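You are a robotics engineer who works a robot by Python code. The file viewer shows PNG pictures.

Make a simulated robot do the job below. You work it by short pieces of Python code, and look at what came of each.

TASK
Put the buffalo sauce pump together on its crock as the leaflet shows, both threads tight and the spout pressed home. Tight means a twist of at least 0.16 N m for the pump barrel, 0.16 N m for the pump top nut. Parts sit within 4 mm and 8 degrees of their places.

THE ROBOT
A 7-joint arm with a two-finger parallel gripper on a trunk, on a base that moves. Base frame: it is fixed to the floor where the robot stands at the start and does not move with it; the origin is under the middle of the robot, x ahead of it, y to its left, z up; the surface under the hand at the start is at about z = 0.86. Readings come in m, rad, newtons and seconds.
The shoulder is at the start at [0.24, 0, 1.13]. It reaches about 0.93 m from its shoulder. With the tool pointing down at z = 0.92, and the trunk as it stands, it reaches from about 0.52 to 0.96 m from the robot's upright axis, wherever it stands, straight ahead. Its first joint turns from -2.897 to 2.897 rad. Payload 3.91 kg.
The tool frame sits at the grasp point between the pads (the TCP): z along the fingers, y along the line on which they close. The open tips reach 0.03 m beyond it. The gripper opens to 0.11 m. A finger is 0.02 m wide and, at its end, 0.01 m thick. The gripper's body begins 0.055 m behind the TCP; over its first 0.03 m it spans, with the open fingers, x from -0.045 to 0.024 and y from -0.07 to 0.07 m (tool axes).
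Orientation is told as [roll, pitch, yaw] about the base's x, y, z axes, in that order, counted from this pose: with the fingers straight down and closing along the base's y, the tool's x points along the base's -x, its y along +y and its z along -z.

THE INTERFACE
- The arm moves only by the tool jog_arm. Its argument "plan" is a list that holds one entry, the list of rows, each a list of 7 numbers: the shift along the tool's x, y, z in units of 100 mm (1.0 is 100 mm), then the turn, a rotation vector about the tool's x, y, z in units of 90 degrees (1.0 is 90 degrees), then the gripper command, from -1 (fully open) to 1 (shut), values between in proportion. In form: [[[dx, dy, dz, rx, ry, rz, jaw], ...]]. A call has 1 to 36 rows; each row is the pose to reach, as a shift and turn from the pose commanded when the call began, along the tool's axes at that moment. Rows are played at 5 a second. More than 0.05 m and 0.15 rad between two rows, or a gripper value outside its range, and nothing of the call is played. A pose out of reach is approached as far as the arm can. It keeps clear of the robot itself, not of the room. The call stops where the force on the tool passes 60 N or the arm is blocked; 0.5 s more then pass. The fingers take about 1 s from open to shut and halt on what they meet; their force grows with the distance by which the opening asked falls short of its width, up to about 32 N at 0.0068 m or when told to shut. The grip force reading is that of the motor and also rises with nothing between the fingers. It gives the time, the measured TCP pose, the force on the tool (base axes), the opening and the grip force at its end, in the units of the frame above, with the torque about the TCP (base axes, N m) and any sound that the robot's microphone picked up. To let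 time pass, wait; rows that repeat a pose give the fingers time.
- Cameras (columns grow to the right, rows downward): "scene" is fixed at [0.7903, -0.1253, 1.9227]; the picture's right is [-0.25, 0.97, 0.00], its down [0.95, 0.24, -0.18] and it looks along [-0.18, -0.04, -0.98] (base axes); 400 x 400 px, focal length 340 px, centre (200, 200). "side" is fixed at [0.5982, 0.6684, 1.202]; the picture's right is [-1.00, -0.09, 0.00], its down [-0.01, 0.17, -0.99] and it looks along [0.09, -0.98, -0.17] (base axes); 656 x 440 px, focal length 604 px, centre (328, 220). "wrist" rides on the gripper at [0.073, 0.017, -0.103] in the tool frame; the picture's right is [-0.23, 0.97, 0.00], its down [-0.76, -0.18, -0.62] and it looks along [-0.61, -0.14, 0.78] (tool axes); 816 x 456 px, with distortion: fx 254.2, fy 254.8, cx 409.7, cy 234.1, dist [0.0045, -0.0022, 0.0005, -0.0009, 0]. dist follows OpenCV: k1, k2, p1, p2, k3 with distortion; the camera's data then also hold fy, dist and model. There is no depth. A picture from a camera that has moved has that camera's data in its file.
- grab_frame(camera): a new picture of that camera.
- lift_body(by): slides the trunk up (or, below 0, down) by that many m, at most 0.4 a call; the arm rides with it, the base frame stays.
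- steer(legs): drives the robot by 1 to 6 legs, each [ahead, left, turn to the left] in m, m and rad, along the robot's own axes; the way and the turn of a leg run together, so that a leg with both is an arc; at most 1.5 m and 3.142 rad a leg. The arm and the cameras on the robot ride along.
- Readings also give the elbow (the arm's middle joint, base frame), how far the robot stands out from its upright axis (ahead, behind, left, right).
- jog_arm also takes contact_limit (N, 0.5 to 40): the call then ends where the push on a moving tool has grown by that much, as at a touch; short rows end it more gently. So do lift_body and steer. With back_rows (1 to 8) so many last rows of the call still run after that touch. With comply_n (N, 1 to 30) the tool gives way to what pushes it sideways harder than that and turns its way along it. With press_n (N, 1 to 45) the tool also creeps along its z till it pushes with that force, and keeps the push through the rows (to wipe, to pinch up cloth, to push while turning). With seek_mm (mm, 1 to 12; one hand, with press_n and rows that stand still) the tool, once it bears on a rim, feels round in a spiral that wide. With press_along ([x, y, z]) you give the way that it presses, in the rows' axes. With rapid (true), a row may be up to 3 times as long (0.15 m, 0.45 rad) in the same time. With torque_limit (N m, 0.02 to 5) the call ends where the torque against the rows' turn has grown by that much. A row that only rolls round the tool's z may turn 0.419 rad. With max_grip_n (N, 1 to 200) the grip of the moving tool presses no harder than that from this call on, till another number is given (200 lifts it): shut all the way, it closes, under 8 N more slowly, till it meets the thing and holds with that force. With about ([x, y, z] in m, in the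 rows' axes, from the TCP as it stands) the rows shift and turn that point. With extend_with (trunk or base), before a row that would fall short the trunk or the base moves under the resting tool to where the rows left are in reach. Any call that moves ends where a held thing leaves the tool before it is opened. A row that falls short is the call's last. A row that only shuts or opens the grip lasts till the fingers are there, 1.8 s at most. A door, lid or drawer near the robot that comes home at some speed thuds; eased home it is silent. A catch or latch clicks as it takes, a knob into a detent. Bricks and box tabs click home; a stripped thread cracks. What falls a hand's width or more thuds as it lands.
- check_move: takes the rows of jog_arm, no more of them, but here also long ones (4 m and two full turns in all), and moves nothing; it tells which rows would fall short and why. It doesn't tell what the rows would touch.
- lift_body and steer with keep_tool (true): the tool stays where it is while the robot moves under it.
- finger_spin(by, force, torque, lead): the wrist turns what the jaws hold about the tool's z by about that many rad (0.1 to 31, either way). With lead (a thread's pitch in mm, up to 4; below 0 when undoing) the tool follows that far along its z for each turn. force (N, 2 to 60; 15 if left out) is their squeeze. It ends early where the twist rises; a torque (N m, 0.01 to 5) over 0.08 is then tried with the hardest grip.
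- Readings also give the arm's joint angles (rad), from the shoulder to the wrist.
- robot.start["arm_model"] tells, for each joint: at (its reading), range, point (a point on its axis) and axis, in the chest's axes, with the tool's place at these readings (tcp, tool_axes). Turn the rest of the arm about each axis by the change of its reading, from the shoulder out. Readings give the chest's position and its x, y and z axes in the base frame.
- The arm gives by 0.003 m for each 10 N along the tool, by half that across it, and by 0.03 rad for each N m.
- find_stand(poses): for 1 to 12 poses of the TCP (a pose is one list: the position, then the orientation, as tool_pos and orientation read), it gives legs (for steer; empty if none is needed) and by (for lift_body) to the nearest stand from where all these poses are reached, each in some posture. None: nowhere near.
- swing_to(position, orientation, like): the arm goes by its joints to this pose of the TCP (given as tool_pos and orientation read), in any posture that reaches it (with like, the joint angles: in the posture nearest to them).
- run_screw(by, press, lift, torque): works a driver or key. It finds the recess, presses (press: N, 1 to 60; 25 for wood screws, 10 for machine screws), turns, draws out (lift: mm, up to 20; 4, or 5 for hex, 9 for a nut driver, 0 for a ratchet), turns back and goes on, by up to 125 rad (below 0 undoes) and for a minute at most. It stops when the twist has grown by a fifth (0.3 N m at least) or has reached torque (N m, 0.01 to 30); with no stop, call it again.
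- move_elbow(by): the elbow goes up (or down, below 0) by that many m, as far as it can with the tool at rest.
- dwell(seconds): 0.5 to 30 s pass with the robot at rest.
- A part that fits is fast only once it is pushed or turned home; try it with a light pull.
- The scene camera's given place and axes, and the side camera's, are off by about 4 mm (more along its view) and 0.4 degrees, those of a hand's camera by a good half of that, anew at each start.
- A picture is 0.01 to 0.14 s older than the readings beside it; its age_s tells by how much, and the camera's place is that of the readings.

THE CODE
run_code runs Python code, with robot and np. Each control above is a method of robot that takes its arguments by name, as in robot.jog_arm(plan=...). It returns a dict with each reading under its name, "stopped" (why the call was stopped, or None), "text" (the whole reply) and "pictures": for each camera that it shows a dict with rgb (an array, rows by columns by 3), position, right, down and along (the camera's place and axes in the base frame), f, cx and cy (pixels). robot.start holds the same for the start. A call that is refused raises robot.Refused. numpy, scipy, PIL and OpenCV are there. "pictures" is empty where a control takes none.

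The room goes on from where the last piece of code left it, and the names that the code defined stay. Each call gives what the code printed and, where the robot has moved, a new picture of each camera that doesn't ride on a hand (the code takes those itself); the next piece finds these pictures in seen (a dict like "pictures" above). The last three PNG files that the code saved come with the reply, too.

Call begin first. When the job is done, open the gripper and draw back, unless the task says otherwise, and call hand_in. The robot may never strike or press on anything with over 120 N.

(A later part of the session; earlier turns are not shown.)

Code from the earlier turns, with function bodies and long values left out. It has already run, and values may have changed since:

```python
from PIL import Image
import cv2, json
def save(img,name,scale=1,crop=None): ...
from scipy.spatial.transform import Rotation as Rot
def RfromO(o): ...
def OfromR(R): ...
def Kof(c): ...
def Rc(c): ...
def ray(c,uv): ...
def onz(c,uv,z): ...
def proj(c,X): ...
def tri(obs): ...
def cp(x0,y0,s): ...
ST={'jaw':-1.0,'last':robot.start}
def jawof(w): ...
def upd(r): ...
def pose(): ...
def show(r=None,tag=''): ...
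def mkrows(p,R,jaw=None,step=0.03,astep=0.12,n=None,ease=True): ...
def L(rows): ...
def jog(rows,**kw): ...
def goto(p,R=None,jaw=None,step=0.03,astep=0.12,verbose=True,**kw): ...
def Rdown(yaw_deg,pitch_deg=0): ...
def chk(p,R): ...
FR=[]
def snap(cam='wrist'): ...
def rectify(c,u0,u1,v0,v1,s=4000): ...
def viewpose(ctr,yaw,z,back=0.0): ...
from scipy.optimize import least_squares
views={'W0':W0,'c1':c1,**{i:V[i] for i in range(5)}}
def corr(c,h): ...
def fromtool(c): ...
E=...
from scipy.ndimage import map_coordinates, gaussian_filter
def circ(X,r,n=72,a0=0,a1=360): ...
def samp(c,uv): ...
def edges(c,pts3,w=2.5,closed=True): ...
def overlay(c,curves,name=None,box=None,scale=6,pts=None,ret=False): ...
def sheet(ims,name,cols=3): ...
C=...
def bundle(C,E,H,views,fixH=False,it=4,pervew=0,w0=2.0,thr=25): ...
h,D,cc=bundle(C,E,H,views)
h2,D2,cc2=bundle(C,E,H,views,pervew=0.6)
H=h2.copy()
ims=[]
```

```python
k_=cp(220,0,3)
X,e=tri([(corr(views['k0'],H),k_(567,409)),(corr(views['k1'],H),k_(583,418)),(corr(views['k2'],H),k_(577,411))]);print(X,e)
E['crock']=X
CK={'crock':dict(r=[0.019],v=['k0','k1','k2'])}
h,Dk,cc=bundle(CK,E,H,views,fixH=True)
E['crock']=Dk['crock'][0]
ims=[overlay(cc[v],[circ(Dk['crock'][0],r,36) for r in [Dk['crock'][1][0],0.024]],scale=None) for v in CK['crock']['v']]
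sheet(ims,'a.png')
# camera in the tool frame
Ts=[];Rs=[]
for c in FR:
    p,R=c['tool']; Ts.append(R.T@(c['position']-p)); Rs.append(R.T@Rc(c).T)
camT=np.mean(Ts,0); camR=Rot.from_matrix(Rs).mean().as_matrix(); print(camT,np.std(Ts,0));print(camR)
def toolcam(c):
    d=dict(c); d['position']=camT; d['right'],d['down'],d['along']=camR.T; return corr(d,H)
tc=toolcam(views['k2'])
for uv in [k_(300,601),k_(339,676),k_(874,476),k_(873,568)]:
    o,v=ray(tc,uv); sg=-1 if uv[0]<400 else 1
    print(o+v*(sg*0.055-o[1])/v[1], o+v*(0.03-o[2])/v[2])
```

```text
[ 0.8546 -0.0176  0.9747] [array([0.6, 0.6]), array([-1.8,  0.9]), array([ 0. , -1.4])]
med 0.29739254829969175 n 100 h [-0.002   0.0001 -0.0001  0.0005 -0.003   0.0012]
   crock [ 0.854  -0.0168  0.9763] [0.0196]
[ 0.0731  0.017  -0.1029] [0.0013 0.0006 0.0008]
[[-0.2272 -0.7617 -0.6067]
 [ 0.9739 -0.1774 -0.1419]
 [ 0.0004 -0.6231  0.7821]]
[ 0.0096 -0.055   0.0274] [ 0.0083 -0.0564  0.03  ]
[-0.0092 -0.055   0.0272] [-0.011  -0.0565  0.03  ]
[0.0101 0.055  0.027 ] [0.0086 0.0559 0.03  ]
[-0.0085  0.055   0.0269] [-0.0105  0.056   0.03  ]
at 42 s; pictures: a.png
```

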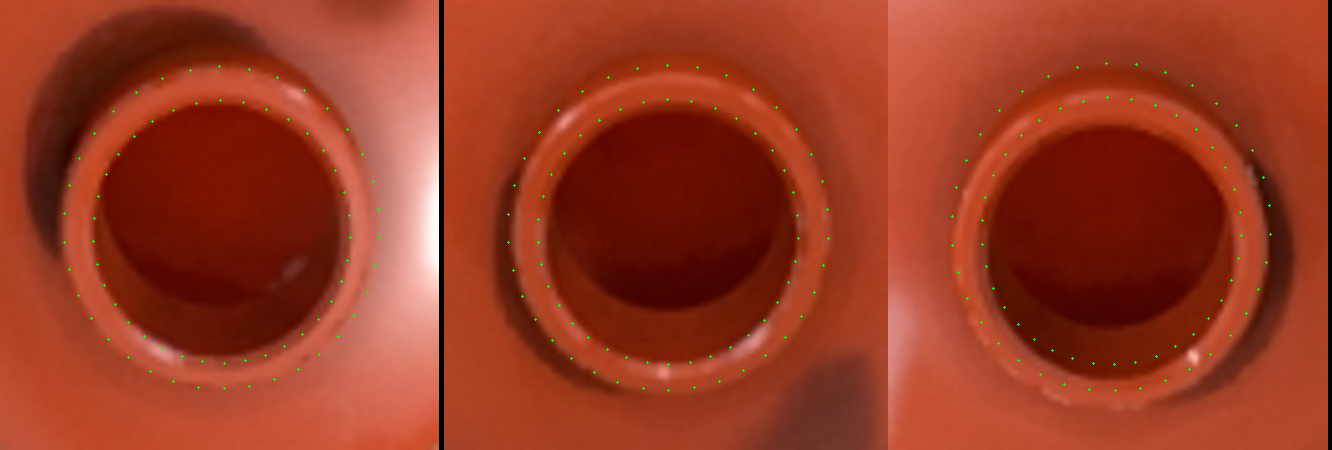

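```python
def campose(c):
    R=Rc(c).T@camR.T; return np.array(c['position'])-R@camT,R
goto([0.854,-0.017,1.06],Rdown(52.5))
TT=[]
for i in range(8):
    s=0.08 if i%2==0 else -0.08
    d=[[s,0,0],[0,s,0],[0,0,-s],[s,s,0]][i//2]
    jog([[*d,0,0,0,-1],[0,0,0,0,0,0,-1],[0,0,0,0,0,0,-1]])
    c=snap(); TT.append(c); p,R=campose(c)
    print(ST['last']['tool_pos'],ST['last']['orientation'],p,OfromR(R),ST['last']['joint angles'],ST['last']['chest position'])
g0=cv2.cvtColor(TT[0]['rgb'][20:210,320:510],cv2.COLOR_RGB2GRAY).astype(np.float32)
for c in TT:
    g=cv2.cvtColor(c['rgb'][20:210,320:510],cv2.COLOR_RGB2GRAY).astype(np.float32)
    wm=np.eye(2,3,dtype=np.float32); _,wm=cv2.findTransformECC(g0,g,wm,cv2.MOTION_TRANSLATION); print(wm[:,2])
```

```text
goto t 44.3 pos [0.8565, -0.0174, 1.0587] ori [0.004, -0.002, 0.913] F [-0.2, 0.0, 0.2] T [0.02, -0.01, -0.01] w 0.1102 gf 0.0 stop None
     joints allow a turn about the tool's z of: [1.396, -4.712]
[0.856, -0.017, 1.0584] [0.004, -0.002, 0.911] [ 0.8548 -0.0179  1.0585] [ 0.0033 -0.0031  0.912 ] [-0.595, 1.745, 1.454, 1.227, 1.447, 1.742, 1.578] [0.1405, -0.0006, 1.1331]
[0.8554, -0.0173, 1.059] [0.002, -0.002, 0.911] [ 0.8547 -0.0177  1.0584] [ 0.0032 -0.0039  0.9118] [-0.595, 1.745, 1.454, 1.227, 1.447, 1.74, 1.58] [0.1404, -0.0007, 1.1331]
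[0.8551, -0.0174, 1.0593] [0.004, -0.002, 0.911] [ 0.8544 -0.0178  1.0587] [ 0.0035 -0.0034  0.9119] [-0.595, 1.745, 1.454, 1.227, 1.445, 1.742, 1.578] [0.1403, -0.0006, 1.1332]
[0.8555, -0.0176, 1.0594] [0.002, -0.002, 0.911] [ 0.8549 -0.0179  1.0587] [ 0.0025 -0.004   0.9118] [-0.593, 1.745, 1.454, 1.225, 1.447, 1.74, 1.58] [0.1401, -0.0004, 1.1332]
[0.854, -0.0174, 1.059] [0.004, -0.002, 0.911] [ 0.8548 -0.0174  1.059 ] [ 0.0034 -0.0033  0.9123] [-0.595, 1.745, 1.454, 1.225, 1.445, 1.742, 1.58] [0.1404, -0.0006, 1.1331]
[0.8538, -0.0174, 1.0594] [0.002, -0.002, 0.911] [ 0.8547 -0.0169  1.06  ] [ 0.0043 -0.0027  0.9115] [-0.595, 1.747, 1.454, 1.225, 1.445, 1.742, 1.58] [0.1402, -0.0007, 1.1332]
[0.8567, -0.0178, 1.0591] [0.004, -0.002, 0.911] [ 0.8571 -0.0183  1.0585] [ 0.0019 -0.0011  0.9105] [-0.593, 1.747, 1.456, 1.223, 1.443, 1.74, 1.581] [0.1405, -0.0007, 1.1331]
[0.8556, -0.017, 1.0588] [0.002, -0.002, 0.911] [ 0.8574 -0.0171  1.0575] [ 0.0029 -0.0016  0.9095] [-0.593, 1.747, 1.457, 1.222, 1.445, 1.738, 1.583] [0.1406, -0.0008, 1.1331]
[ 0. -0.]
[-0.354  -0.2814]
[-0.3469  0.2262]
[ 0.1383 -0.3465]
[-0.4948 -0.6976]
[-0.6103 -0.7624]
[ 0.0352 -1.2493]
[ 0.8051 -1.4256]
at 51 s; pictures: scene, side
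```

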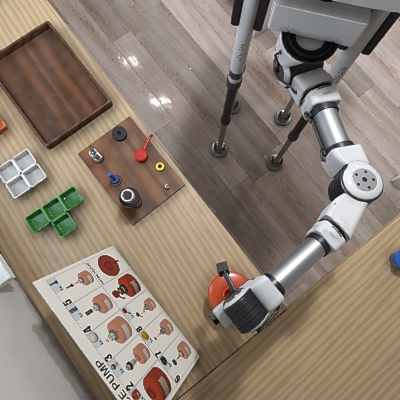

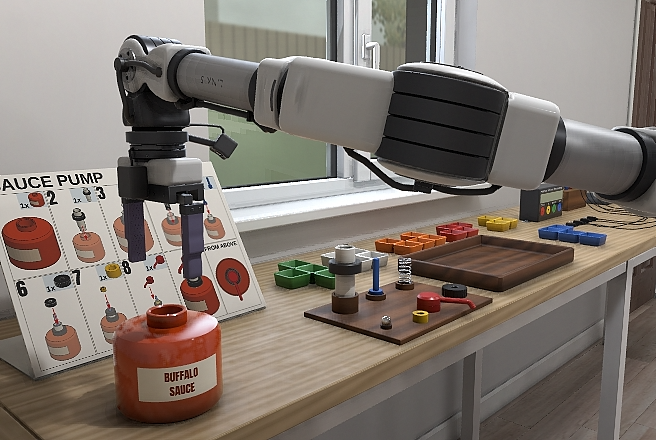

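```python
for i,c in enumerate(TT): views['t%d'%i]=c
CK={'crock':dict(r=[0.0192],v=['k0','k1','k2','t0','t3','t5','t7'])}
h,Dk,cc=bundle(CK,E,H,views,fixH=True,pervew=0.3,w0=3.5)
def meas():
    r=ST['last']; return np.array(r['tool_pos'],float),RfromO(r['orientation'])
ps=[campose(c) for c in TT]+[c['tool'] for c in TT]
ST['cmd']=(np.mean([p for p,R in ps],0),Rot.from_matrix([R for p,R in ps]).mean().as_matrix())
def pose(): return ST['cmd']
def fuse(k=0.15):
    p,R=ST['cmd']; pm,Rm=meas()
    ST['cmd']=(p+k*(pm-p),R@Rot.from_rotvec(k*Rot.from_matrix(R.T@Rm).as_rotvec()).as_matrix())
def jog(rows,**kw):
    r=robot.jog_arm(plan=L(rows),**kw); ST['jaw']=float(rows[-1][6]); upd(r)
    p,R=ST['cmd']; l=np.array(rows[-1],float)
    ST['cmd']=(p+R@l[:3]/10,R@Rot.from_rotvec(l[3:6]*np.pi/2).as_matrix())
    pm,Rm=meas(); ep=np.linalg.norm(pm-ST['cmd'][0]); er=Rot.from_matrix(Rm.T@ST['cmd'][1]).magnitude()
    if r['stopped'] or ep>0.005 or er>0.025 or 'press_n' in kw or 'comply_n' in kw:
        if not r['stopped'] and 'press_n' not in kw: print('   resync',round(ep,4),round(er,3))
        ST['cmd']=(pm,Rm)
    return r
def snap(cam='wrist'):
    r=robot.grab_frame(camera=cam); c=r['pictures'][cam]
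    c['tool']=meas(); c['cmd']=pose(); c['w']=ST['last']['gripper_width']
    if cam=='wrist': FR.append(c)
    return c
def wait(s=0.6):
    r=upd(robot.dwell(seconds=s)); return r
def setjaw(w=None,jaw=None,n=1,**kw):
    j=jawof(w) if jaw is None else jaw
    r=jog([[0,0,0,0,0,0,j]]*n,**kw); show(r,'jaw'); return r
print(pose()[0],OfromR(pose()[1]))
goto([0.80,-0.10,1.10],Rdown(52.5),verbose=False)
goto([0.565,-0.37,1.06],Rdown(52.5),jaw=1)
goto([0.565,-0.37,0.925])
c=snap(); save(c['rgb'],'a.png',1.5)
```

```text
med 0.1988033555622646 n 373 h [-0.002   0.0001 -0.0001  0.0005 -0.003   0.0012]
   crock [ 0.8543 -0.0175  0.9789] [0.0188]
   view k0 [ 0.0002 -0.0008  0.0037  0.      0.0005  0.0002]
   view k1 [-0.0013 -0.0001  0.0012  0.0003 -0.0004  0.0001]
   view k2 [-0.0001 -0.0006 -0.0015  0.0014 -0.0005 -0.0003]
   view t0 [ 0.      0.0004 -0.0005 -0.0003  0.0003  0.0002]
   view t3 [-0.0001  0.0004  0.0002 -0.0003  0.0003  0.0003]
   view t5 [-0.0003  0.      0.      0.0004 -0.0001  0.0002]
   view t7 [ 0.0003  0.0001 -0.0016  0.0003  0.0007  0.0003]
[ 0.8553 -0.0175  1.0589] [ 0.0031 -0.0024  0.9112]
goto t 55.4 pos [0.5647, -0.3686, 1.0627] ori [-0.001, -0.003, 0.918] F [0.1, 0.5, -0.4] T [0.04, -0.01, -0.01] w 0.0 gf 25.6 stop None
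     joints allow a turn about the tool's z of: [2.443, -3.491]
goto t 56.8 pos [0.5652, -0.3694, 0.9281] ori [-0.002, 0.001, 0.915] F [-0.6, 0.9, 0.2] T [-0.01, 0.0, -0.01] w 0.0 gf 24.9 stop None
     joints allow a turn about the tool's z of: [2.443, -3.491]
at 57 s; pictures: scene, side, a.png
```

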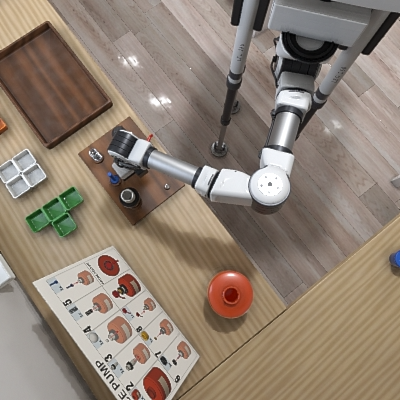

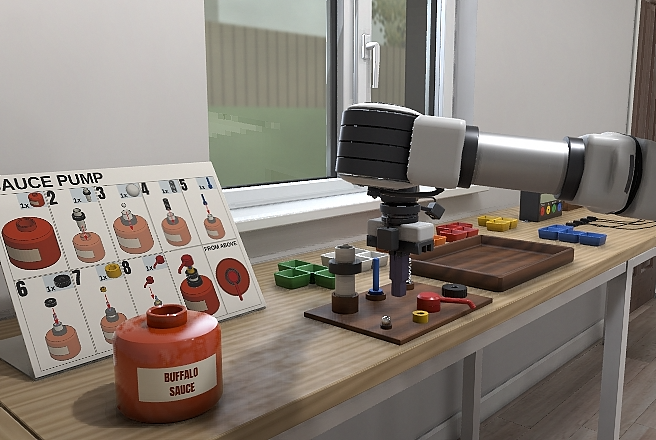

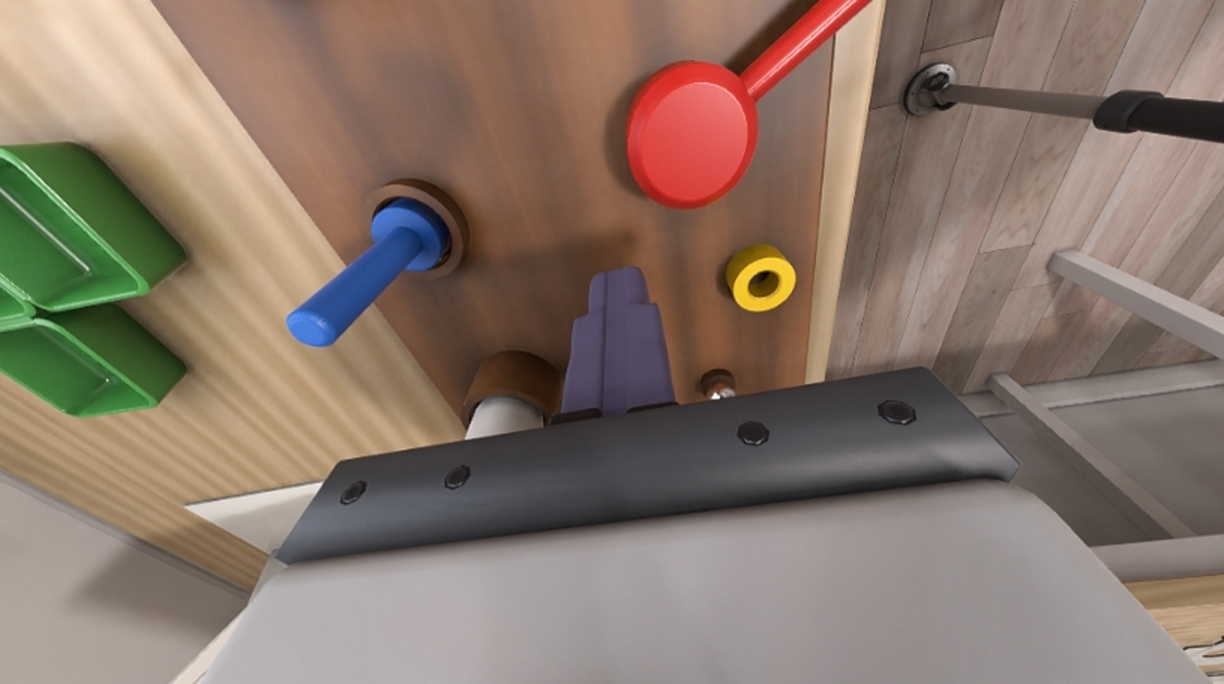

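```python
goto([0.565,-0.37,1.02],step=0.015)
fuse(0.7)
goto([0.4556,-0.4752,1.0],Rdown(52.5)); fuse(0.7)
goto([0.4556,-0.4752,0.928],Rdown(52.5)); fuse(0.7)
r=goto([0.4556,-0.4752,0.905],step=0.001,contact_limit=2)
show(wait(1))
c=snap(); print(campose(c)[0]); save(c['rgb'],'a.png',3,(280,80,560,300))
```

```text
goto t 58.6 pos [0.5637, -0.3703, 1.0237] ori [-0.004, 0.003, 0.915] F [-1.0, 0.2, 0.0] T [0.03, -0.03, 0.01] w 0.0 gf 24.4 stop None
     joints allow a turn about the tool's z of: [2.443, -3.491]
goto t 60.4 pos [0.4557, -0.474, 1.0004] ori [0.002, 0.001, 0.916] F [0.5, -0.2, -0.3] T [0.02, 0.01, -0.03] w 0.0 gf 24.9 stop None
     joints allow a turn about the tool's z of: [2.793, -3.316]
goto t 61.4 pos [0.4541, -0.4762, 0.9282] ori [0.001, 0.0, 0.914] F [0.5, 0.5, -0.4] T [-0.03, 0.04, 0.02] w 0.0 gf 25.2 stop None
     joints allow a turn about the tool's z of: [2.793, -3.316]
goto t 64.8 pos [0.4558, -0.4749, 0.9172] ori [-0.001, 0.0, 0.914] F [0.7, -0.2, 0.2] T [0.02, -0.01, 0.01] w 0.0 gf 25.0 stop stopped in row 14: the force on the tool changed by as much as was asked; the commanded pose now lies on the row's line, as far along as the tool got
     joints allow a turn about the tool's z of: [2.793, -3.316] | stopped in row 14: the force on the tool changed by as much as was asked; the commanded pose now lies on the row's line, as far along as the tool got
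 t 65.8 pos [0.4558, -0.4749, 0.9172] ori [-0.001, 0.0, 0.914] F [0.1, 0.4, 0.1] T [0.02, -0.02, 0.0] w 0.0 gf 24.2 stop None
     mean force: [-0.13, -0.05, 0.05]
[ 0.457  -0.4757  0.9173]
at 66 s; pictures: scene, side, a.png
```

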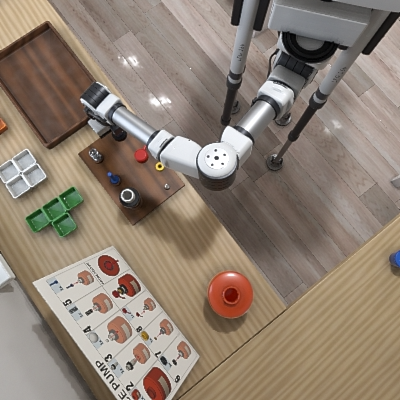

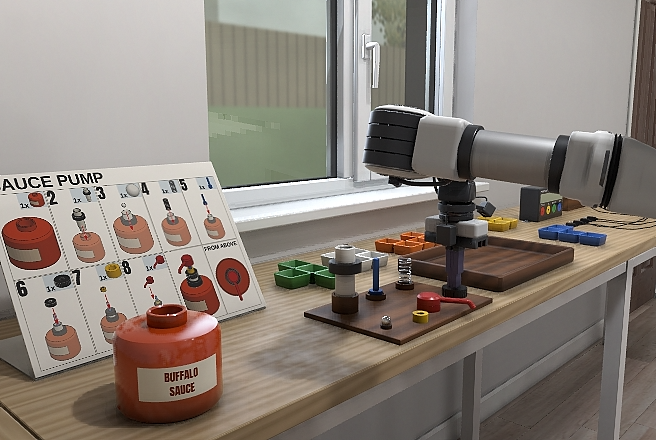

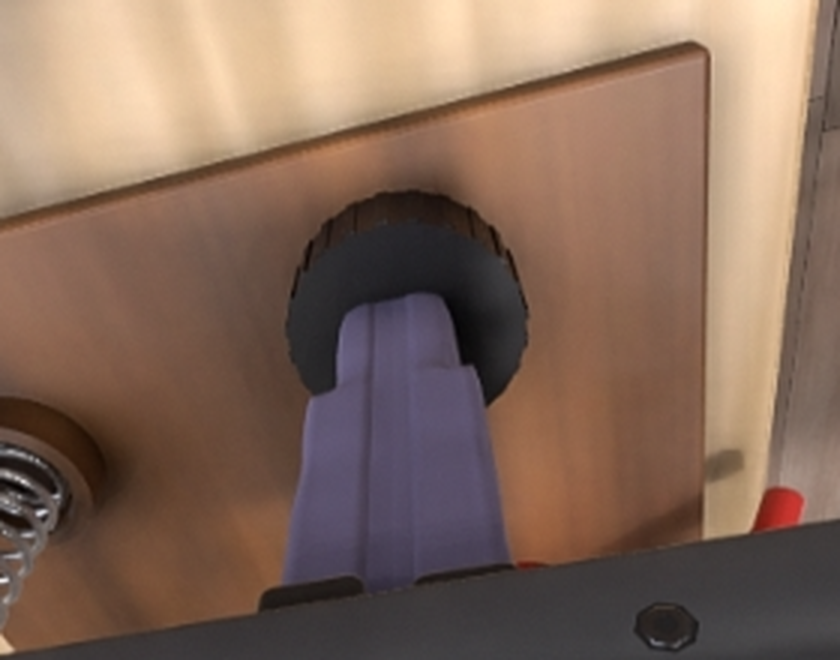

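```python
def mf(s=0.6):
    r=wait(s); return np.array(r['mean force'])
for i in range(8):
    jog([[0,0,0.005,0,0,0,1]]); f=mf(); print(pose()[0],ST['last']['tool_pos'],f,ST['last']['torque'])
    if f[2]>3.5: break
print(ST['last'].keys())
goto(pose()[0]+[0,0,0.05],step=0.02)
```

```text
[ 0.4558 -0.4749  0.9167] [0.4558, -0.4749, 0.9172] [ 0.54 -0.1   2.49] [-0.02, 0.01, 0.0]
[ 0.4558 -0.4749  0.9162] [0.4558, -0.4749, 0.9172] [ 0.59 -0.03  2.65] [0.04, 0.03, 0.0]
[ 0.4558 -0.4749  0.9157] [0.4558, -0.4749, 0.9172] [0.62 0.17 4.62] [0.04, 0.02, 0.02]
dict_keys(['stopped', 'text', 'time', 'tool_pos', 'orientation', 'wrist_force', 'mean force', 'torque', 'gripper_width', 'finger_force', 'joint angles', 'elbow', 'trunk travel left (down, up)', 'robot x, y, heading', 'stands out', 'chest position', 'chest axes', 'pictures'])
goto t 69.5 pos [0.4556, -0.4756, 0.9654] ori [-0.001, 0.0, 0.914] F [0.5, -0.3, -0.4] T [0.02, 0.01, 0.0] w 0.0 gf 24.5 stop None
     joints allow a turn about the tool's z of: [2.793, -3.316]
at 70 s; pictures: scene, side
```

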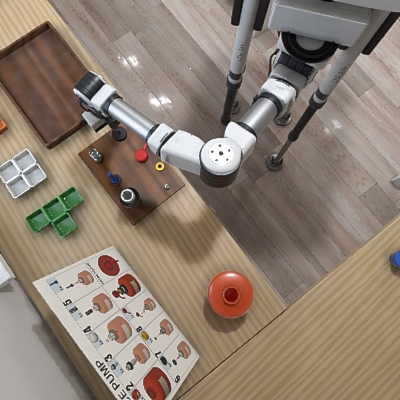

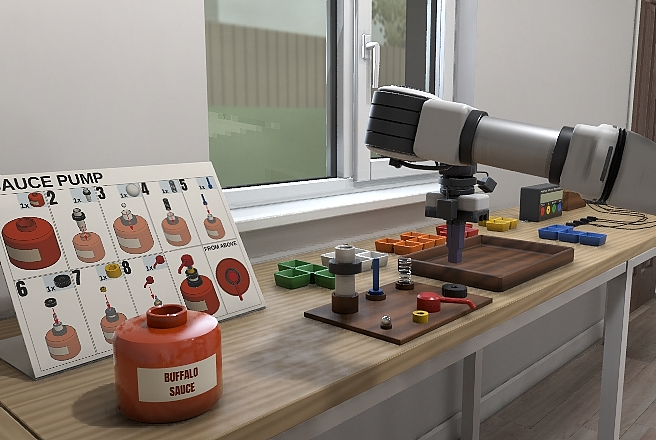

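```python
def cmdcam(c,ps=None):
    p,R=c['cmd'] if ps is None else ps; d=dict(c); d['position']=p+R@camT; d['right'],d['down'],d['along']=(R@camR).T; return corr(d,H)
def fitc(cam,X,rs,dz=None,free='xy',w=3,thr=20,arcs=None,it=5,n=60,verbose=True):
    X=np.array(X,float); rs=np.array(rs,float); dz=np.zeros(len(rs)) if dz is None else np.array(dz,float)
    arcs=arcs or [(0,360)]*len(rs)
    def un(x):
        Y=X.copy();Y[:2]+=x[:2]; i=2
        if 'z' in free: Y[2]+=x[2]; i=3
        return Y,(rs+x[i:] if 'r' in free else rs)
    def cv_(x):
        Y,r=un(x); return [circ(Y+[0,0,dz[j]],r[j],n,*arcs[j]) for j in range(len(rs))]
    x=np.zeros(2+('z' in free)+('r' in free)*len(rs))
    for t in range(it):
        M=[edges(cam,cu,w=w if t<2 else 1.5,closed=arcs[j][1]-arcs[j][0]>=360) for j,cu in enumerate(cv_(x))]
        def res(x): return np.concatenate([((proj(cam,cu)-e)*nn).sum(1)[g>thr] for cu,(e,nn,g) in zip(cv_(x),M)])
        s=least_squares(res,x,x_scale=0.001,loss='cauchy',f_scale=0.4); x=s.x
    Y,r=un(x)
    if verbose: print('fit',Y,r,'med',round(float(np.median(abs(s.fun))),2),'n',len(s.fun))
    return Y,r,cv_(x)
cn=cmdcam(FR[-1]); Y,r_,cu=fitc(cn,E['nut'],[0.0237],free='xyz',arcs=[(232.5-75,232.5+75)],thr=10)
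goto([0.46,-0.47,1.06],verbose=False)
goto([*E['barrel'][:2],1.06],Rdown(110),jaw=jawof(0.08)); fuse(0.7)
goto([*E['barrel'][:2],1.025],Rdown(110)); wait(); fuse(0.5)
c=snap(); cam=cmdcam(c); print(pose()[0],campose(c)[0])
Y,r_,cu=fitc(cam,E['barrel'],[0.0175],free='xyz')
Y2,r2,cu2=fitc(cam,Y+[0,0,-0.027],[0.0285],free='xyr',arcs=[(290-120,290+120)],w=4)
overlay(cam,cu+cu2,'a.png',box=[300,100,520,300],scale=5);
```

```text
fit [ 0.4534 -0.4753  0.8902] [0.0237] med 0.37 n 31
goto t 73.1 pos [0.6573, -0.3658, 1.0605] ori [0.001, -0.003, 1.928] F [0.3, 0.4, 1.2] T [-0.01, -0.04, 0.06] w 0.0795 gf 0.1 stop None
     joints allow a turn about the tool's z of: [3.142, -2.793]
goto t 74.0 pos [0.6593, -0.367, 1.0256] ori [-0.001, -0.004, 1.918] F [0.1, -0.5, 0.0] T [-0.02, 0.02, -0.01] w 0.0795 gf 0.1 stop None
     joints allow a turn about the tool's z of: [3.142, -2.793]
[ 0.6593 -0.3666  1.0253] [ 0.66   -0.3674  1.0236]
fit [ 0.6587 -0.3655  0.9849] [0.0175] med 0.12 n 58
fit [ 0.6587 -0.3651  0.9579] [0.0295] med 0.12 n 46
at 75 s; pictures: scene, side, a.png
```

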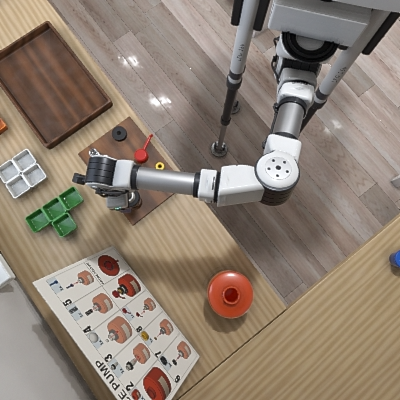

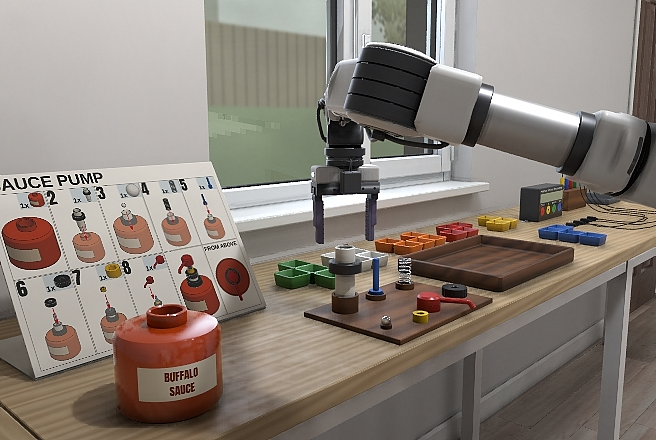

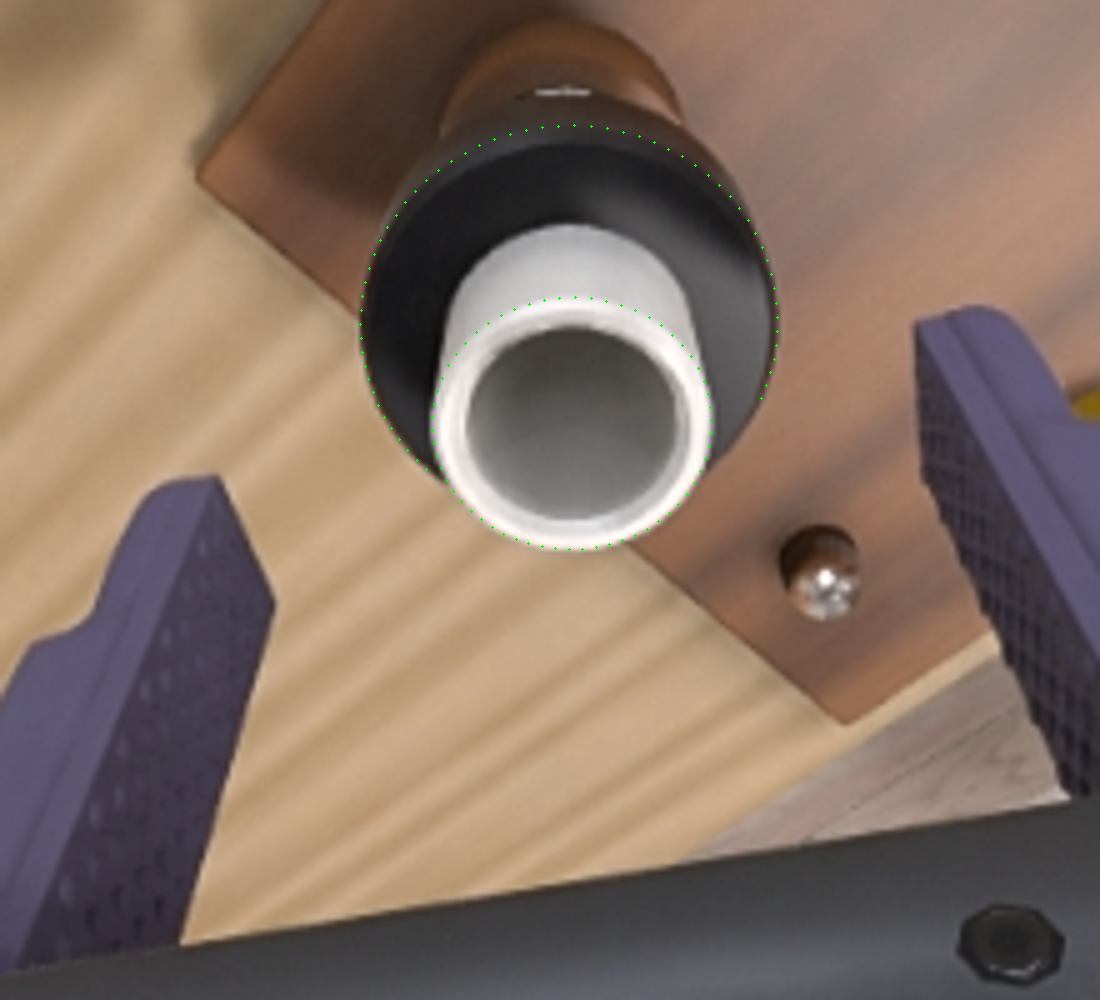

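```python
goto([0.6587,-0.3655,0.971],Rdown(110),step=0.005,contact_limit=4); wait()
c=snap(); cam=cmdcam(c); print(pose()[0],campose(c)[0])
Y,r_,cu=fitc(cam,[0.6587,-0.3655,0.9845],[0.0175],free='xyz',arcs=[(290-80,290+80)])
overlay(cam,cu,'a.png',box=[280,120,540,340],scale=4);
d=snap('side'); save(d['rgb'],'b.png',6,(290,190,410,330))
```

```text
goto t 77.3 pos [0.6597, -0.3653, 0.9712] ori [0.001, 0.006, 1.917] F [-0.2, -0.2, -0.3] T [0.01, 0.0, 0.01] w 0.0795 gf 0.0 stop None
     joints allow a turn about the tool's z of: [3.142, -2.793]
[ 0.6587 -0.3655  0.971 ] [ 0.6588 -0.3672  0.9694]
fit [ 0.6574 -0.3653  0.9859] [0.0175] med 0.13 n 48
at 78 s; pictures: scene, side, a.png, b.png
```

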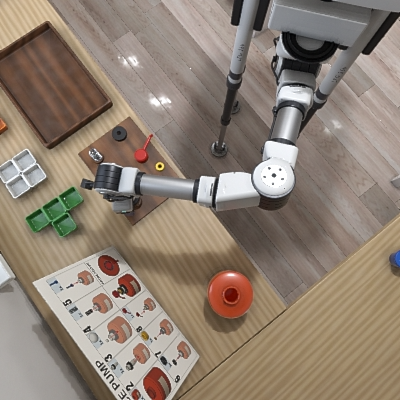

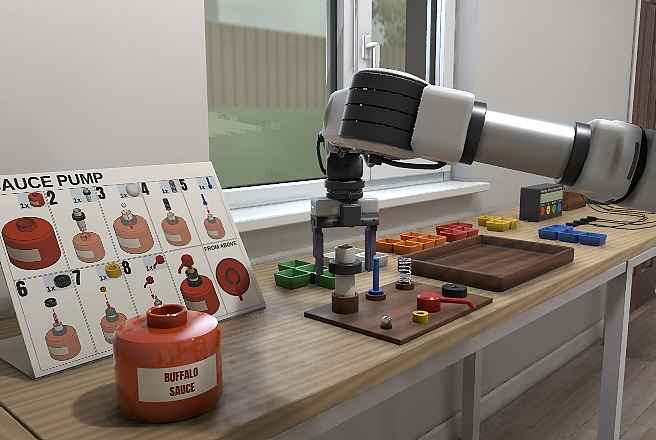

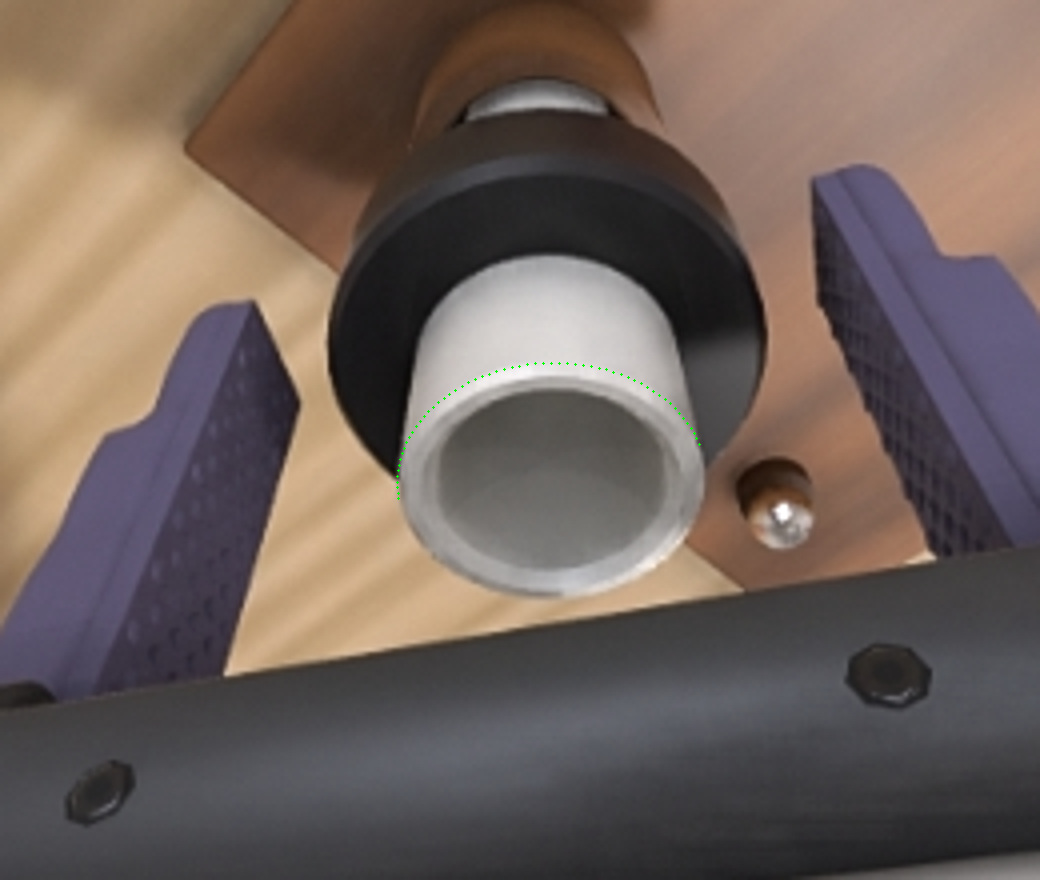

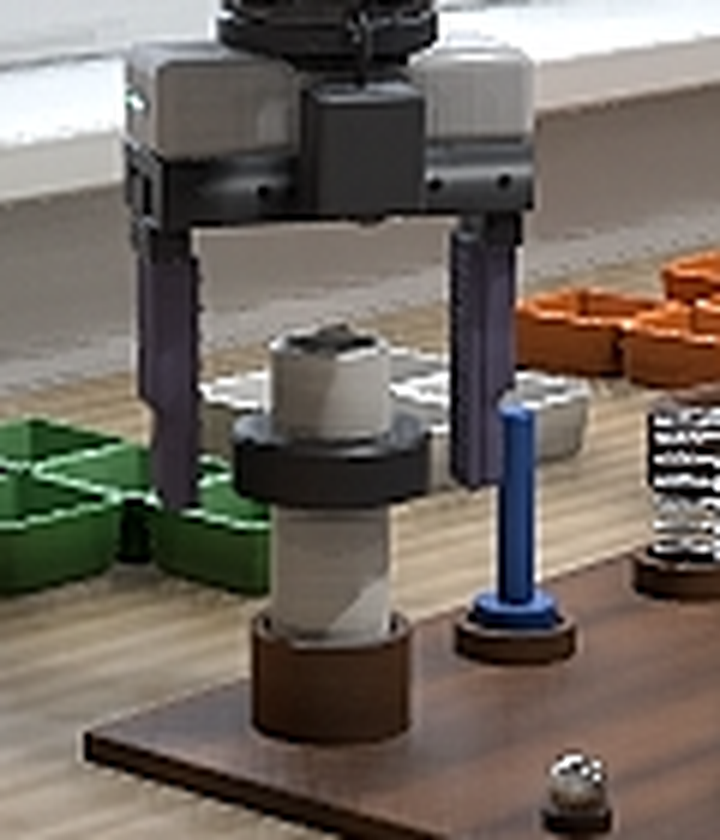

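```python
goto([0.6575,-0.3655,0.971],Rdown(110))
print(mf())
setjaw(0.064); setjaw(jaw=1,n=3,max_grip_n=25)
print(mf())
c=snap(); cam=cmdcam(c); Y,r_,cu=fitc(cam,[0.6575,-0.3655,0.9855],[0.0175,0.0135],dz=[0,-0.001],free='xyz'); print('in tool',pose()[1].T@(Y-pose()[0]))
goto(pose()[0]+[0,0,0.06],step=0.005,contact_limit=8); print(mf())
c=snap(); cam=cmdcam(c); Y,r_,cu=fitc(cam,pose()[0]+[0,0,0.0145],[0.0175,0.0135],dz=[0,-0.001],free='xyz'); print('in tool',pose()[1].T@(Y-pose()[0]))
overlay(cam,cu,'a.png',box=[280,100,540,340],scale=4);
d=snap('side'); save(d['rgb'],'b.png',6,(290,170,410,330))
```

```text
goto t 78.2 pos [0.6582, -0.3655, 0.9704] ori [0.001, 0.006, 1.917] F [-0.6, 0.2, 0.2] T [-0.01, 0.0, -0.01] w 0.0795 gf 0.1 stop None
     joints allow a turn about the tool's z of: [3.142, -2.793]
[ 0.05 -0.15  0.01]
jaw t 80.0 pos [0.6584, -0.3656, 0.9705] ori [0.001, 0.006, 1.917] F [-0.2, 0.0, 0.2] T [0.01, 0.01, 0.0] w 0.0637 gf 0.1 stop None
     mean force: [0.06, 0.01, 0.21] | joints allow a turn about the tool's z of: [3.142, -2.793]
jaw t 81.2 pos [0.6583, -0.3649, 0.9694] ori [0.001, 0.006, 1.917] F [0.9, 0.1, -0.4] T [0.02, -0.04, 0.02] w 0.0582 gf 24.4 stop None
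     mean force: [0.28, -0.09, 0.03] | joints allow a turn about the tool's z of: [3.142, -2.793]
[ 0.12  0.15 -0.13]
fit [ 0.6575 -0.3659  0.9855] [0.0175 0.0135] med 0.13 n 100
in tool [ 0.0004  0.0002 -0.0145]
goto t 84.0 pos [0.6591, -0.3652, 1.0068] ori [0.001, 0.006, 1.917] F [-1.3, 0.8, -0.5] T [-0.02, -0.04, 0.0] w 0.0345 gf 0.0 stop stopped in row 9: the held thing left the tool; the commanded pose is now the measured one
     joints allow a turn about the tool's z of: [3.142, -2.793] | stopped in row 9: the held thing left the tool; the commanded pose is now the measured one
[ 0.09 -0.19  1.5 ]
fit [ 0.6586 -0.3622  1.0195] [0.0175 0.0135] med 0.5 n 32
in tool [-0.0029 -0.0006 -0.0127]
at 85 s; pictures: scene, side, a.png, b.png
```

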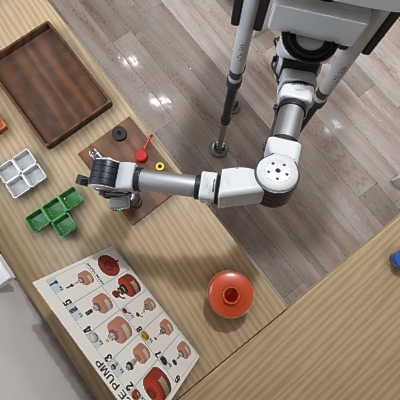

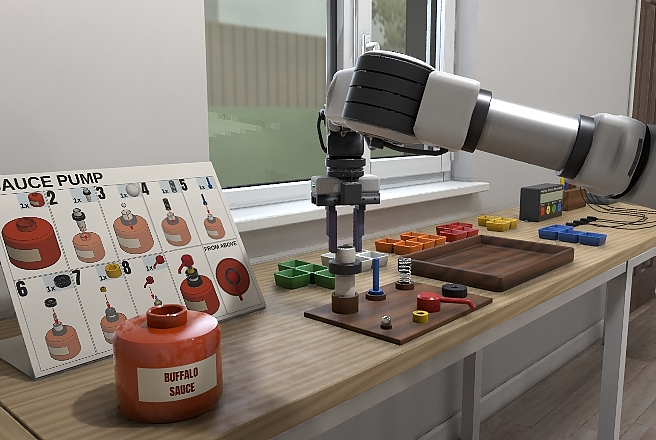

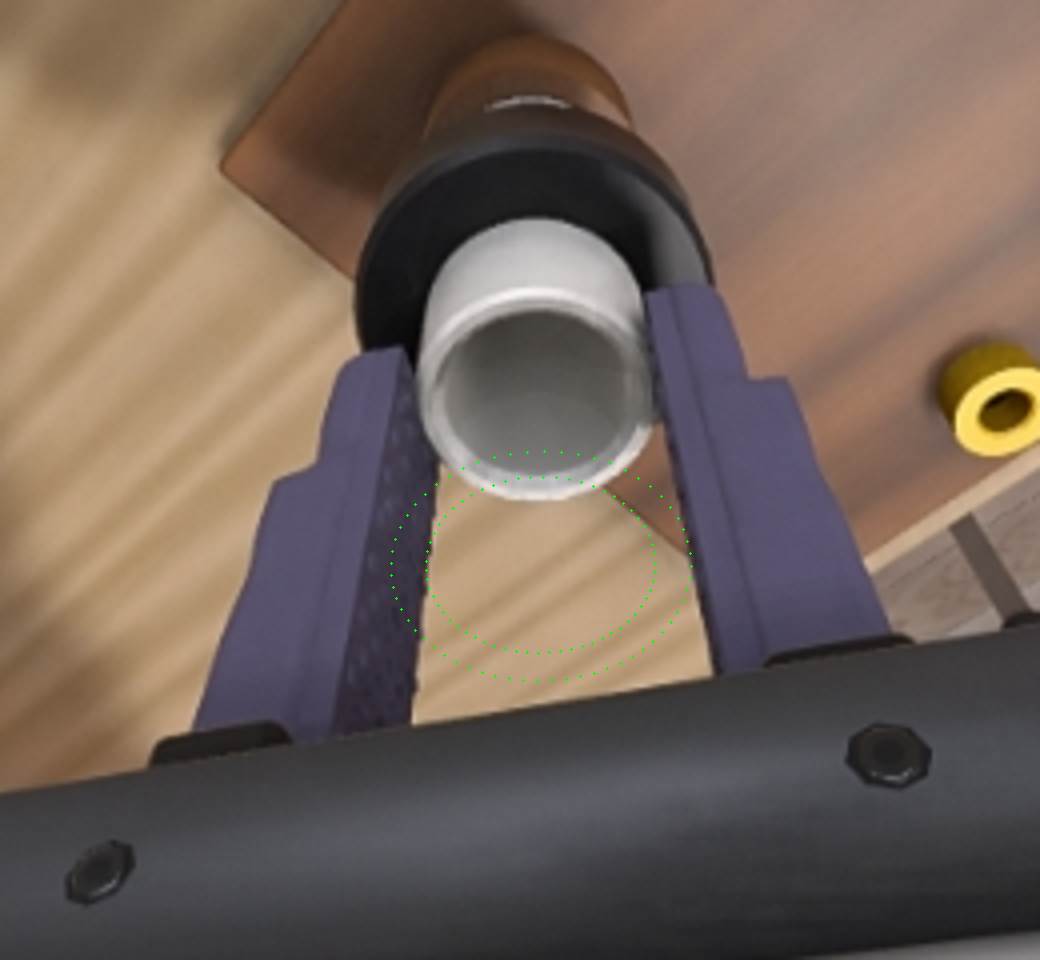

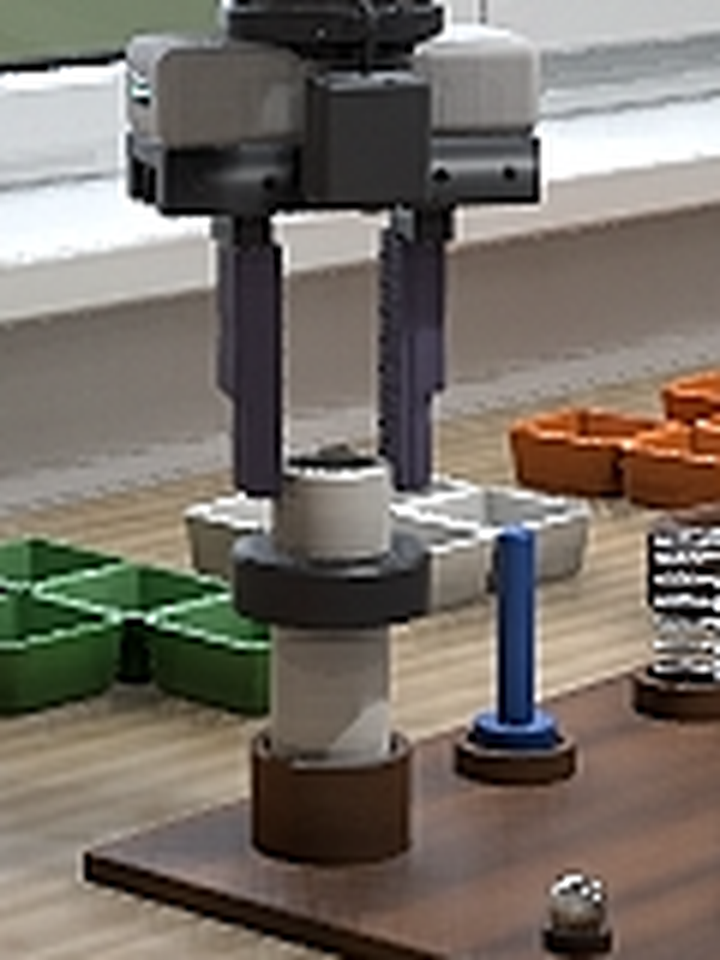

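```python
print(FR[-2]['w']); save(FR[-2]['rgb'],'a.png',4,(280,100,540,340))
print(ST['last']['text'])
setjaw(0.08,n=3); print(mf())
c=snap(); cam=cmdcam(c); Y,r_,cu=fitc(cam,[0.6585,-0.3655,0.9845],[0.0175,0.0135],dz=[0,-0.001],free='xyz')
overlay(cam,cu,'b.png',box=[280,100,540,340],scale=4);
```

```text
0.0582
time: 84.7
tool_pos: [0.6591, -0.3651, 1.0072]
orientation: [0.001, 0.006, 1.917]
wrist_force: [-0.3, 0.3, 1.5]
mean force: [0.09, -0.19, 1.5]
torque: [-0.01, -0.01, -0.01]
gripper_width: 0.0337
finger_force: 22.3
joint angles: [-0.072, 1.843, 1.646, 1.562, 1.297, 1.496, -0.246]
elbow: [0.5873, -0.0112, 1.224]
trunk travel left (down, up): [-0.648, 0.035]
robot x, y, heading: [0.0027, -0.0008, -0.0]
stands out: [0.72, 0.34, 0.34, 0.465]
chest position: [0.1403, -0.0006, 1.1332]
chest axes: [[1.0, 0.0, 0.0001], [0.0, 1.0, -0.0001], [-0.0001, 0.0001, 1.0]]
jaw t 86.1 pos [0.6591, -0.3651, 1.0071] ori [0.001, 0.006, 1.917] F [-0.4, -0.1, 0.4] T [0.01, 0.02, -0.01] w 0.08 gf 0.0 stop None
     mean force: [0.11, 0.13, 0.05] | joints allow a turn about the tool's z of: [3.142, -2.793]
[0.06 0.   0.07]
fit [ 0.659  -0.3646  0.9838] [0.0175 0.0135] med 0.13 n 113
at 87 s; pictures: scene, side, a.png, b.png
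```

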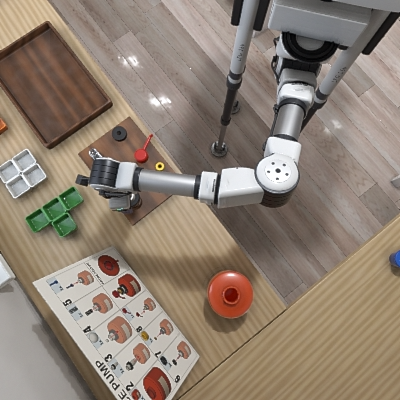

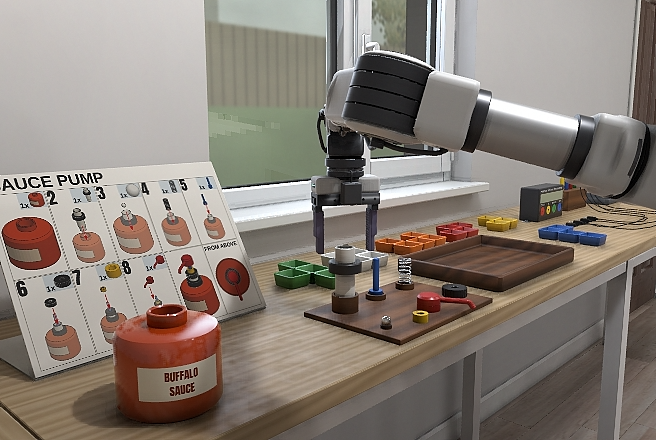

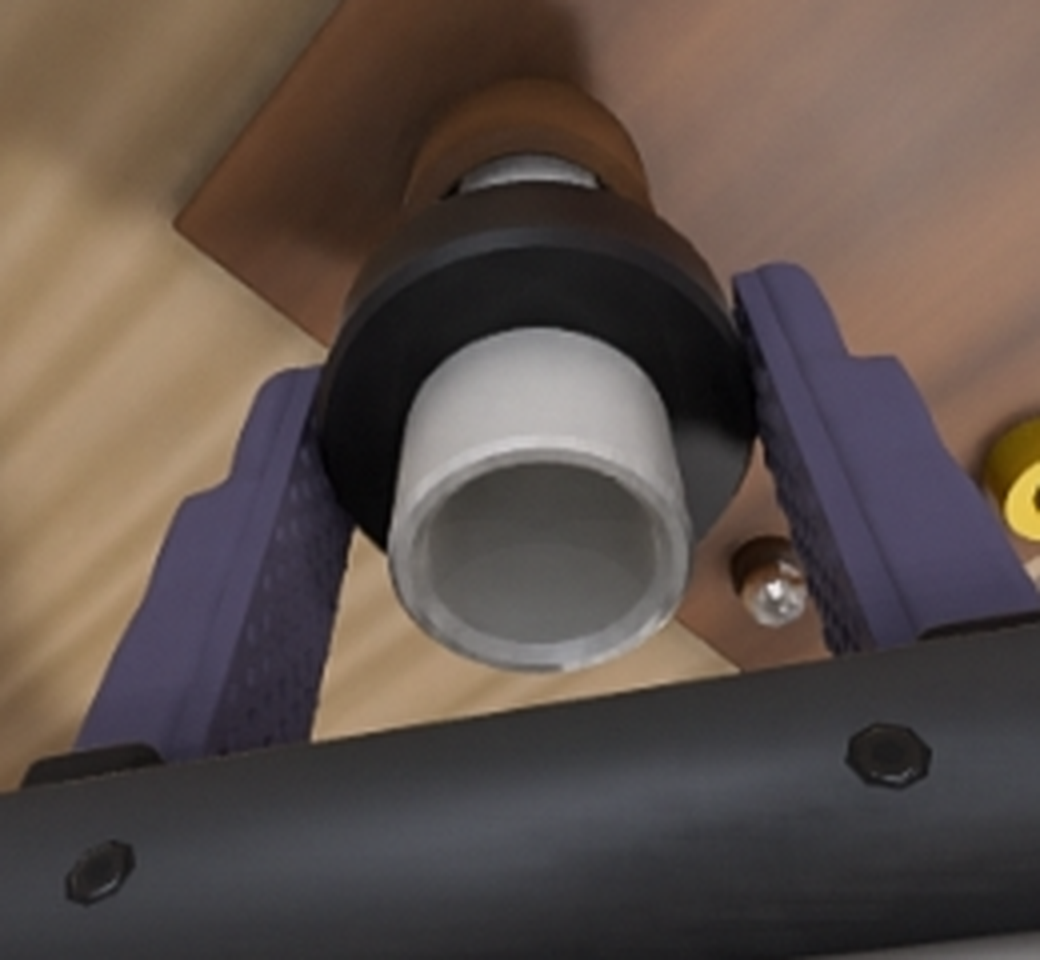

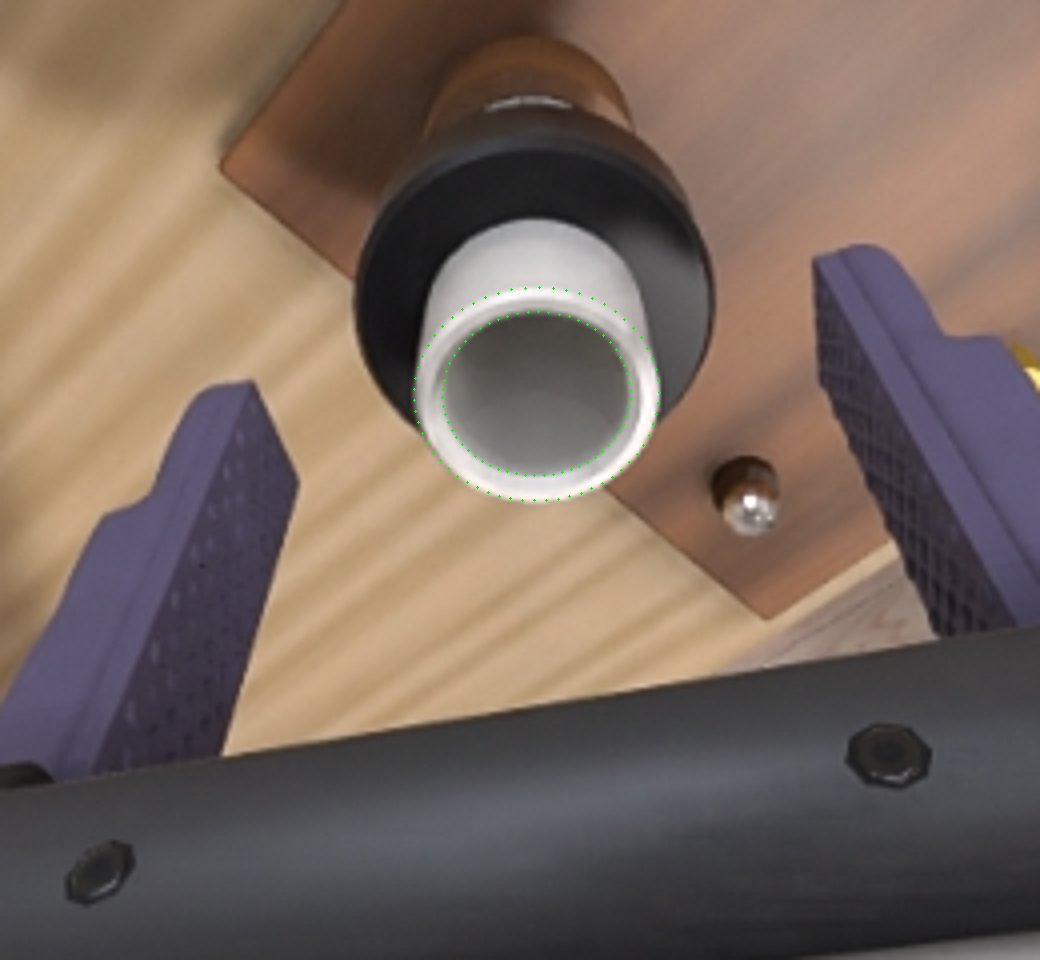

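```python
goto([0.659,-0.3648,0.968],Rdown(110),step=0.005,contact_limit=4); wait()
def barrel_in_tool(z0=-0.016,name=None):
    c=snap(); cam=cmdcam(c); p,R=pose()
    Y,r_,cu=fitc(cam,p+R@[0,0,z0],[0.0175,0.0135],dz=[0,-0.001],free='xyz',verbose=False,w=4)
    if name: overlay(cam,cu,name,box=[280,100,540,340],scale=4)
    return R.T@(Y-p)
print(barrel_in_tool())
setjaw(0.064); setjaw(jaw=1,n=3,max_grip_n=200)
b=barrel_in_tool(); print(b,mf())
for i in range(4):
    r=jog([[0,0,-0.02,0,0,0,1]]); show(r); f=mf(); b=barrel_in_tool(b[2],'a.png'); print('  ',f,b,ST['last']['gripper_width'],ST['last']['finger_force'])
    if r['stopped'] or abs(f[2])>8: break
```

```text
goto t 88.8 pos [0.6583, -0.3637, 0.9671] ori [0.001, 0.006, 1.917] F [-0.2, -0.9, 0.0] T [-0.02, 0.01, -0.01] w 0.08 gf 0.1 stop None
     joints allow a turn about the tool's z of: [3.142, -2.793]
[ 0.0012 -0.0004 -0.0166]
jaw t 90.1 pos [0.6584, -0.364, 0.9672] ori [0.002, -0.005, 1.919] F [0.9, 0.3, 1.3] T [0.0, -0.01, -0.02] w 0.064 gf 0.1 stop None
     mean force: [0.06, 0.06, -0.13] | joints allow a turn about the tool's z of: [3.142, -2.793]
jaw t 91.1 pos [0.6585, -0.3639, 0.9673] ori [0.002, -0.005, 1.919] F [0.3, 0.3, 0.3] T [-0.02, 0.02, 0.01] w 0.0576 gf 31.7 stop None
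     mean force: [0.21, 0.08, 0.16] | joints allow a turn about the tool's z of: [3.142, -2.793]
[ 0.0005 -0.     -0.0162] [-0.04  0.2   0.18]
 t 92.3 pos [0.659, -0.3651, 0.9696] ori [0.002, -0.005, 1.919] F [1.1, -0.1, 0.0] T [0.05, 0.03, -0.01] w 0.0576 gf 31.7 stop None
     joints allow a turn about the tool's z of: [3.142, -2.793]
   [ 0.21 -0.19 -0.84] [ 0.0005 -0.0001 -0.0161] 0.0576 31.3
 t 93.3 pos [0.6586, -0.3644, 0.9721] ori [0.002, -0.005, 1.919] F [0.3, 0.4, -0.5] T [-0.01, -0.02, 0.02] w 0.0576 gf 31.7 stop None
     joints allow a turn about the tool's z of: [3.142, -2.793]
   [-0.17  0.05 -0.46] [ 0.0005 -0.0001 -0.0161] 0.0576 31.9
 t 94.6 pos [0.6577, -0.365, 0.9735] ori [0.002, -0.005, 1.919] F [-0.1, 0.5, -0.4] T [0.0, -0.02, 0.02] w 0.0576 gf 31.6 stop None
     joints allow a turn about the tool's z of: [3.142, -2.793]
   [ 0.2  -0.02 -0.69] [ 0.0005 -0.0001 -0.0161] 0.0576 31.6
 t 95.7 pos [0.6583, -0.3651, 0.9753] ori [0.002, -0.005, 1.919] F [-0.1, -0.3, 0.0] T [-0.01, 0.02, -0.01] w 0.0576 gf 31.8 stop None
     joints allow a turn about the tool's z of: [3.142, -2.793]
   [-0.33  0.02 -0.69] [ 0.0004 -0.0001 -0.0161] 0.0576 31.3
at 96 s; pictures: scene, side, a.png
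```

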